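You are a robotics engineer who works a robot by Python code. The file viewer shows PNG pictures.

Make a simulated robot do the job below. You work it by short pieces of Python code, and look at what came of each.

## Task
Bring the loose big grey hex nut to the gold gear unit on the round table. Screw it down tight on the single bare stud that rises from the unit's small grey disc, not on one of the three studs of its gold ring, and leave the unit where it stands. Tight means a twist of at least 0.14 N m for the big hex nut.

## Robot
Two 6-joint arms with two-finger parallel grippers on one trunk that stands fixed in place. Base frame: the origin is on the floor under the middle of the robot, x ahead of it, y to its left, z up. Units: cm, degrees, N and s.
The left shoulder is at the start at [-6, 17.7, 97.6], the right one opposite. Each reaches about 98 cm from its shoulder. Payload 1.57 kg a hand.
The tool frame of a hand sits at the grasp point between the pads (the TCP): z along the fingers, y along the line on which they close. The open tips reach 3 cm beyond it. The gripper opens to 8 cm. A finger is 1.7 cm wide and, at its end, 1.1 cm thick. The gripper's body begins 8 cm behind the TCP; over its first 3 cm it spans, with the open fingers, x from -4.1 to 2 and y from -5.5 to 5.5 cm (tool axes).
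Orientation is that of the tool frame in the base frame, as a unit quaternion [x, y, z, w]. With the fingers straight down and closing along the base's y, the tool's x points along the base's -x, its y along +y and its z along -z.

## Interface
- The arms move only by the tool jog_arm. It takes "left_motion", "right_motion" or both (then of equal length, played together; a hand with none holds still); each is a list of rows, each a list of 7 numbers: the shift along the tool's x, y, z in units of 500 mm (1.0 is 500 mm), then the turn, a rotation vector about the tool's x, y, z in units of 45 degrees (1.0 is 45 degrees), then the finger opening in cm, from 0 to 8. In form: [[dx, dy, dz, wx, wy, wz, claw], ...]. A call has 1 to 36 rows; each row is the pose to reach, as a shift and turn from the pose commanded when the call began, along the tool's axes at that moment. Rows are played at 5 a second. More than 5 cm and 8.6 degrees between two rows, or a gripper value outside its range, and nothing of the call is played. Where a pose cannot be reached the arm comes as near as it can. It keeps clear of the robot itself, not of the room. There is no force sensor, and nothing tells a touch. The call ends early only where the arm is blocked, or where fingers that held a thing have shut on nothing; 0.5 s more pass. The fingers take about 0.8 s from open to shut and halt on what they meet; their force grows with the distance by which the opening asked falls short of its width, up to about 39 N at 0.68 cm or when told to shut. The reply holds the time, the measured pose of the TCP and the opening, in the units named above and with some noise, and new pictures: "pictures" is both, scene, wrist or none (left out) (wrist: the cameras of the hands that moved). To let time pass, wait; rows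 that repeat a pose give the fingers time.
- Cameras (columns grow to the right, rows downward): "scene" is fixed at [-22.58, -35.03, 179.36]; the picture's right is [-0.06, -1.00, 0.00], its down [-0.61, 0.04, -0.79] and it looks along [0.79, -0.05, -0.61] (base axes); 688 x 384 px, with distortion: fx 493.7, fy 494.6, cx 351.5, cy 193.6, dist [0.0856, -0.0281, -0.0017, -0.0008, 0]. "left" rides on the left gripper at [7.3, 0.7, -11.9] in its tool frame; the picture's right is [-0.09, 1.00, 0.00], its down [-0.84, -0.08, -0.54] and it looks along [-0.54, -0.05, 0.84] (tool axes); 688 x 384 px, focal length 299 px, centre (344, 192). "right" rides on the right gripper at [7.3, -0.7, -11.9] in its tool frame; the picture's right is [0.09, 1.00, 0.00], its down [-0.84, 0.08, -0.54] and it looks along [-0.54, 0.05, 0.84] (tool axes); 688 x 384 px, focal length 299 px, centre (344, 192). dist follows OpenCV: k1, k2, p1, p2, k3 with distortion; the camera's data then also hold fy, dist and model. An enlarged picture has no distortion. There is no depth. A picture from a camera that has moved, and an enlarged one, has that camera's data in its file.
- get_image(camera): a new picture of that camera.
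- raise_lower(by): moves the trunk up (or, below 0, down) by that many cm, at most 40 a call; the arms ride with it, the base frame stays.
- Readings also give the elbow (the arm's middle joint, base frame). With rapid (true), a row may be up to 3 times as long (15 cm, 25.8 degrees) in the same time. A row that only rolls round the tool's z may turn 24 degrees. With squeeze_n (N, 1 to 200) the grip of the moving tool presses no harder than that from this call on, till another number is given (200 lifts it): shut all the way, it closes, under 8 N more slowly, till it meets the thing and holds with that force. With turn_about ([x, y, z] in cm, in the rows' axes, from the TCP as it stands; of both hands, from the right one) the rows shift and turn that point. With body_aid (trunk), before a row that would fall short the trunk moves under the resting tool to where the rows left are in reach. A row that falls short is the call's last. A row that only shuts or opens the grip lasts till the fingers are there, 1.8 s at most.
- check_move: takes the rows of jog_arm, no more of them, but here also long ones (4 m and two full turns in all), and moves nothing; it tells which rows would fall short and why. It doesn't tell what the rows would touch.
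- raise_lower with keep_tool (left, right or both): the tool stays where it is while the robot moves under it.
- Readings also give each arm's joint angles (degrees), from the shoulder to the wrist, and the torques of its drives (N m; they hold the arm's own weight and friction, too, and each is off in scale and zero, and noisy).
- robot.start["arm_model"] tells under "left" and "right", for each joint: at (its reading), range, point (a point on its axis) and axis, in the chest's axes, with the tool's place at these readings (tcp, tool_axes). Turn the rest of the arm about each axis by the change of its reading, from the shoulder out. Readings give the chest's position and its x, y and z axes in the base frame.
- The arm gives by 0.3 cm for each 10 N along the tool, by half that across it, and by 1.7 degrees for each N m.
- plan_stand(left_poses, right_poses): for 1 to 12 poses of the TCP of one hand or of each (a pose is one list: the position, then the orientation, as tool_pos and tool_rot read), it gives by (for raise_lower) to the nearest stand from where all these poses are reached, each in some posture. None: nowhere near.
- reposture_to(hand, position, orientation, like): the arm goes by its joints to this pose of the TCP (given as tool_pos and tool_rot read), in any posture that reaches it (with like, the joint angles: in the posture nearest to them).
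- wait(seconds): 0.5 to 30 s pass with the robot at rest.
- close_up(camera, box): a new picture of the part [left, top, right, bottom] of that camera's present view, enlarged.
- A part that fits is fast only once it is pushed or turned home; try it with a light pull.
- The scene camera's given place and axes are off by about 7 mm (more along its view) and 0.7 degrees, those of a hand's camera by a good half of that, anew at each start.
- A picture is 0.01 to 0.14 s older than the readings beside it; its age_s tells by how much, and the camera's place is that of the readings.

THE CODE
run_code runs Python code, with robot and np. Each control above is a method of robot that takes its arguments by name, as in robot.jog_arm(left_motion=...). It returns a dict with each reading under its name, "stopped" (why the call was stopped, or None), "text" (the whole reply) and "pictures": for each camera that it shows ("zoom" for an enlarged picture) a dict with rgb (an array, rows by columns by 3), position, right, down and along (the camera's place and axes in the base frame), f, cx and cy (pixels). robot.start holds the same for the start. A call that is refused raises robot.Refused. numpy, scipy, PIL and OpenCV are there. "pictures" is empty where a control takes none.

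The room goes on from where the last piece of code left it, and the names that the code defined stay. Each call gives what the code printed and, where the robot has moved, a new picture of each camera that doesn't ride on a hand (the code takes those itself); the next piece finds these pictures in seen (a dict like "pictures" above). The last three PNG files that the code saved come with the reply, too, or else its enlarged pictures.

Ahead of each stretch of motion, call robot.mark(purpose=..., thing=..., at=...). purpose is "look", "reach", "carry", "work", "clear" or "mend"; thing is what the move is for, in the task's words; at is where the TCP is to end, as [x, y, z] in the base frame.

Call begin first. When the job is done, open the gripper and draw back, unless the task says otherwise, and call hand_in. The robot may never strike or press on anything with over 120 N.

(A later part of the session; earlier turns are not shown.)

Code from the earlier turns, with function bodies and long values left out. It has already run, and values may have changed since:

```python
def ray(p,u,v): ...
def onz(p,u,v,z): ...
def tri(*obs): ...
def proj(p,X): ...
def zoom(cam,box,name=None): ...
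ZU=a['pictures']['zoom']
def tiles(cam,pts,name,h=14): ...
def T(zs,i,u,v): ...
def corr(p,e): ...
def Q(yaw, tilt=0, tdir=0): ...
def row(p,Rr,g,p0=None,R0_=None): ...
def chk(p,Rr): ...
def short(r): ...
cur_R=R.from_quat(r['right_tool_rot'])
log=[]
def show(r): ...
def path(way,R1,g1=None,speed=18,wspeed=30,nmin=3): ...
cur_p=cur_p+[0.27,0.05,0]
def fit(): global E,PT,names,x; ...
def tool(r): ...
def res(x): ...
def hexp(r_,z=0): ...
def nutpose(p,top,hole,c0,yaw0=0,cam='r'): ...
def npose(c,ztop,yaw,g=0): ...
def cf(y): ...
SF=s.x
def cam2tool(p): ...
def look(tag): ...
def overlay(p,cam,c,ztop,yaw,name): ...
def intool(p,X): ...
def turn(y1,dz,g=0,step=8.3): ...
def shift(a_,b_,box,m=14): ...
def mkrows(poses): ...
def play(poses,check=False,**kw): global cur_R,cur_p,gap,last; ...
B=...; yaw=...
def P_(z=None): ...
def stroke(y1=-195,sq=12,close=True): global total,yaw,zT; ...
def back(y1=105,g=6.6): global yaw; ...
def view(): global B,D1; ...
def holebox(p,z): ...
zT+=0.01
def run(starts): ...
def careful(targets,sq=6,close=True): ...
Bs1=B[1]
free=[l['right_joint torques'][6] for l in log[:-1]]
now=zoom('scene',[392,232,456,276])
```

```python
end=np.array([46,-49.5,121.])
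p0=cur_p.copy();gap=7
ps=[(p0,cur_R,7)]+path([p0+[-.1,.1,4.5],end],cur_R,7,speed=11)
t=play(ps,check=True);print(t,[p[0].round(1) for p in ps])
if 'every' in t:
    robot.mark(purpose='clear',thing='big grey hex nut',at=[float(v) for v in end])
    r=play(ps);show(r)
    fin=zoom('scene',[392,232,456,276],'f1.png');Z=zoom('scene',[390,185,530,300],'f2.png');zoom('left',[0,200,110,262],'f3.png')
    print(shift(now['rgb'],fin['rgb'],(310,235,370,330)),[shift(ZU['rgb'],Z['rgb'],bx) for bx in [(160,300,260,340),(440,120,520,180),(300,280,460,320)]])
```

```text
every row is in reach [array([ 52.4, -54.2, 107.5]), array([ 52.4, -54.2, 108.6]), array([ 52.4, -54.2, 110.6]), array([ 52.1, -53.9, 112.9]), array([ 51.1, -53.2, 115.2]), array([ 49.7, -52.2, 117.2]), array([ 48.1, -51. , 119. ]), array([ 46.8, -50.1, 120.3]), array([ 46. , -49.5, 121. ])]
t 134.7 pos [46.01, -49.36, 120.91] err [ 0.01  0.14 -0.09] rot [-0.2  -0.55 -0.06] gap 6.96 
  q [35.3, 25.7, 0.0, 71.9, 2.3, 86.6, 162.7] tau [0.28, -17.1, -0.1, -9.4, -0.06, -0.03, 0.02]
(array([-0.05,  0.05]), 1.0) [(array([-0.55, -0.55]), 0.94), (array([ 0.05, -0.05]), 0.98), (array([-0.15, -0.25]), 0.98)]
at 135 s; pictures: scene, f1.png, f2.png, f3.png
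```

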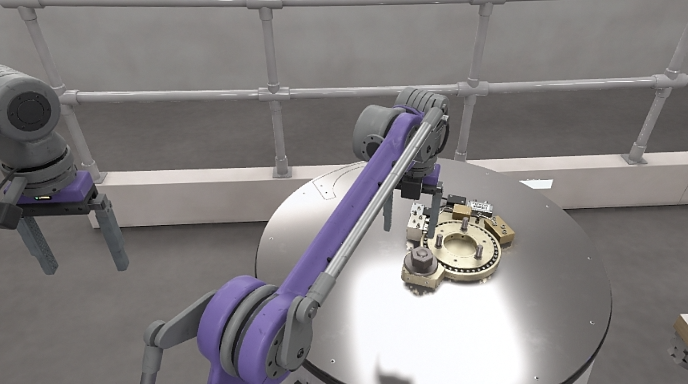

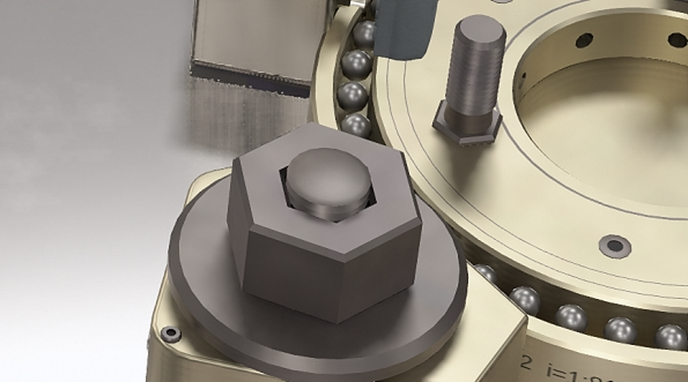

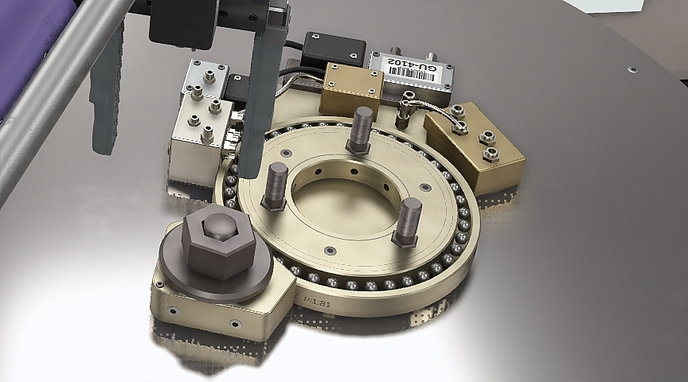

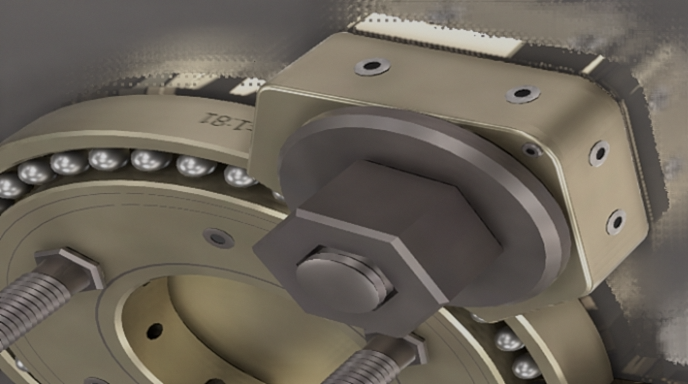

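Request:
hand_in()

```text
Handed in.
```

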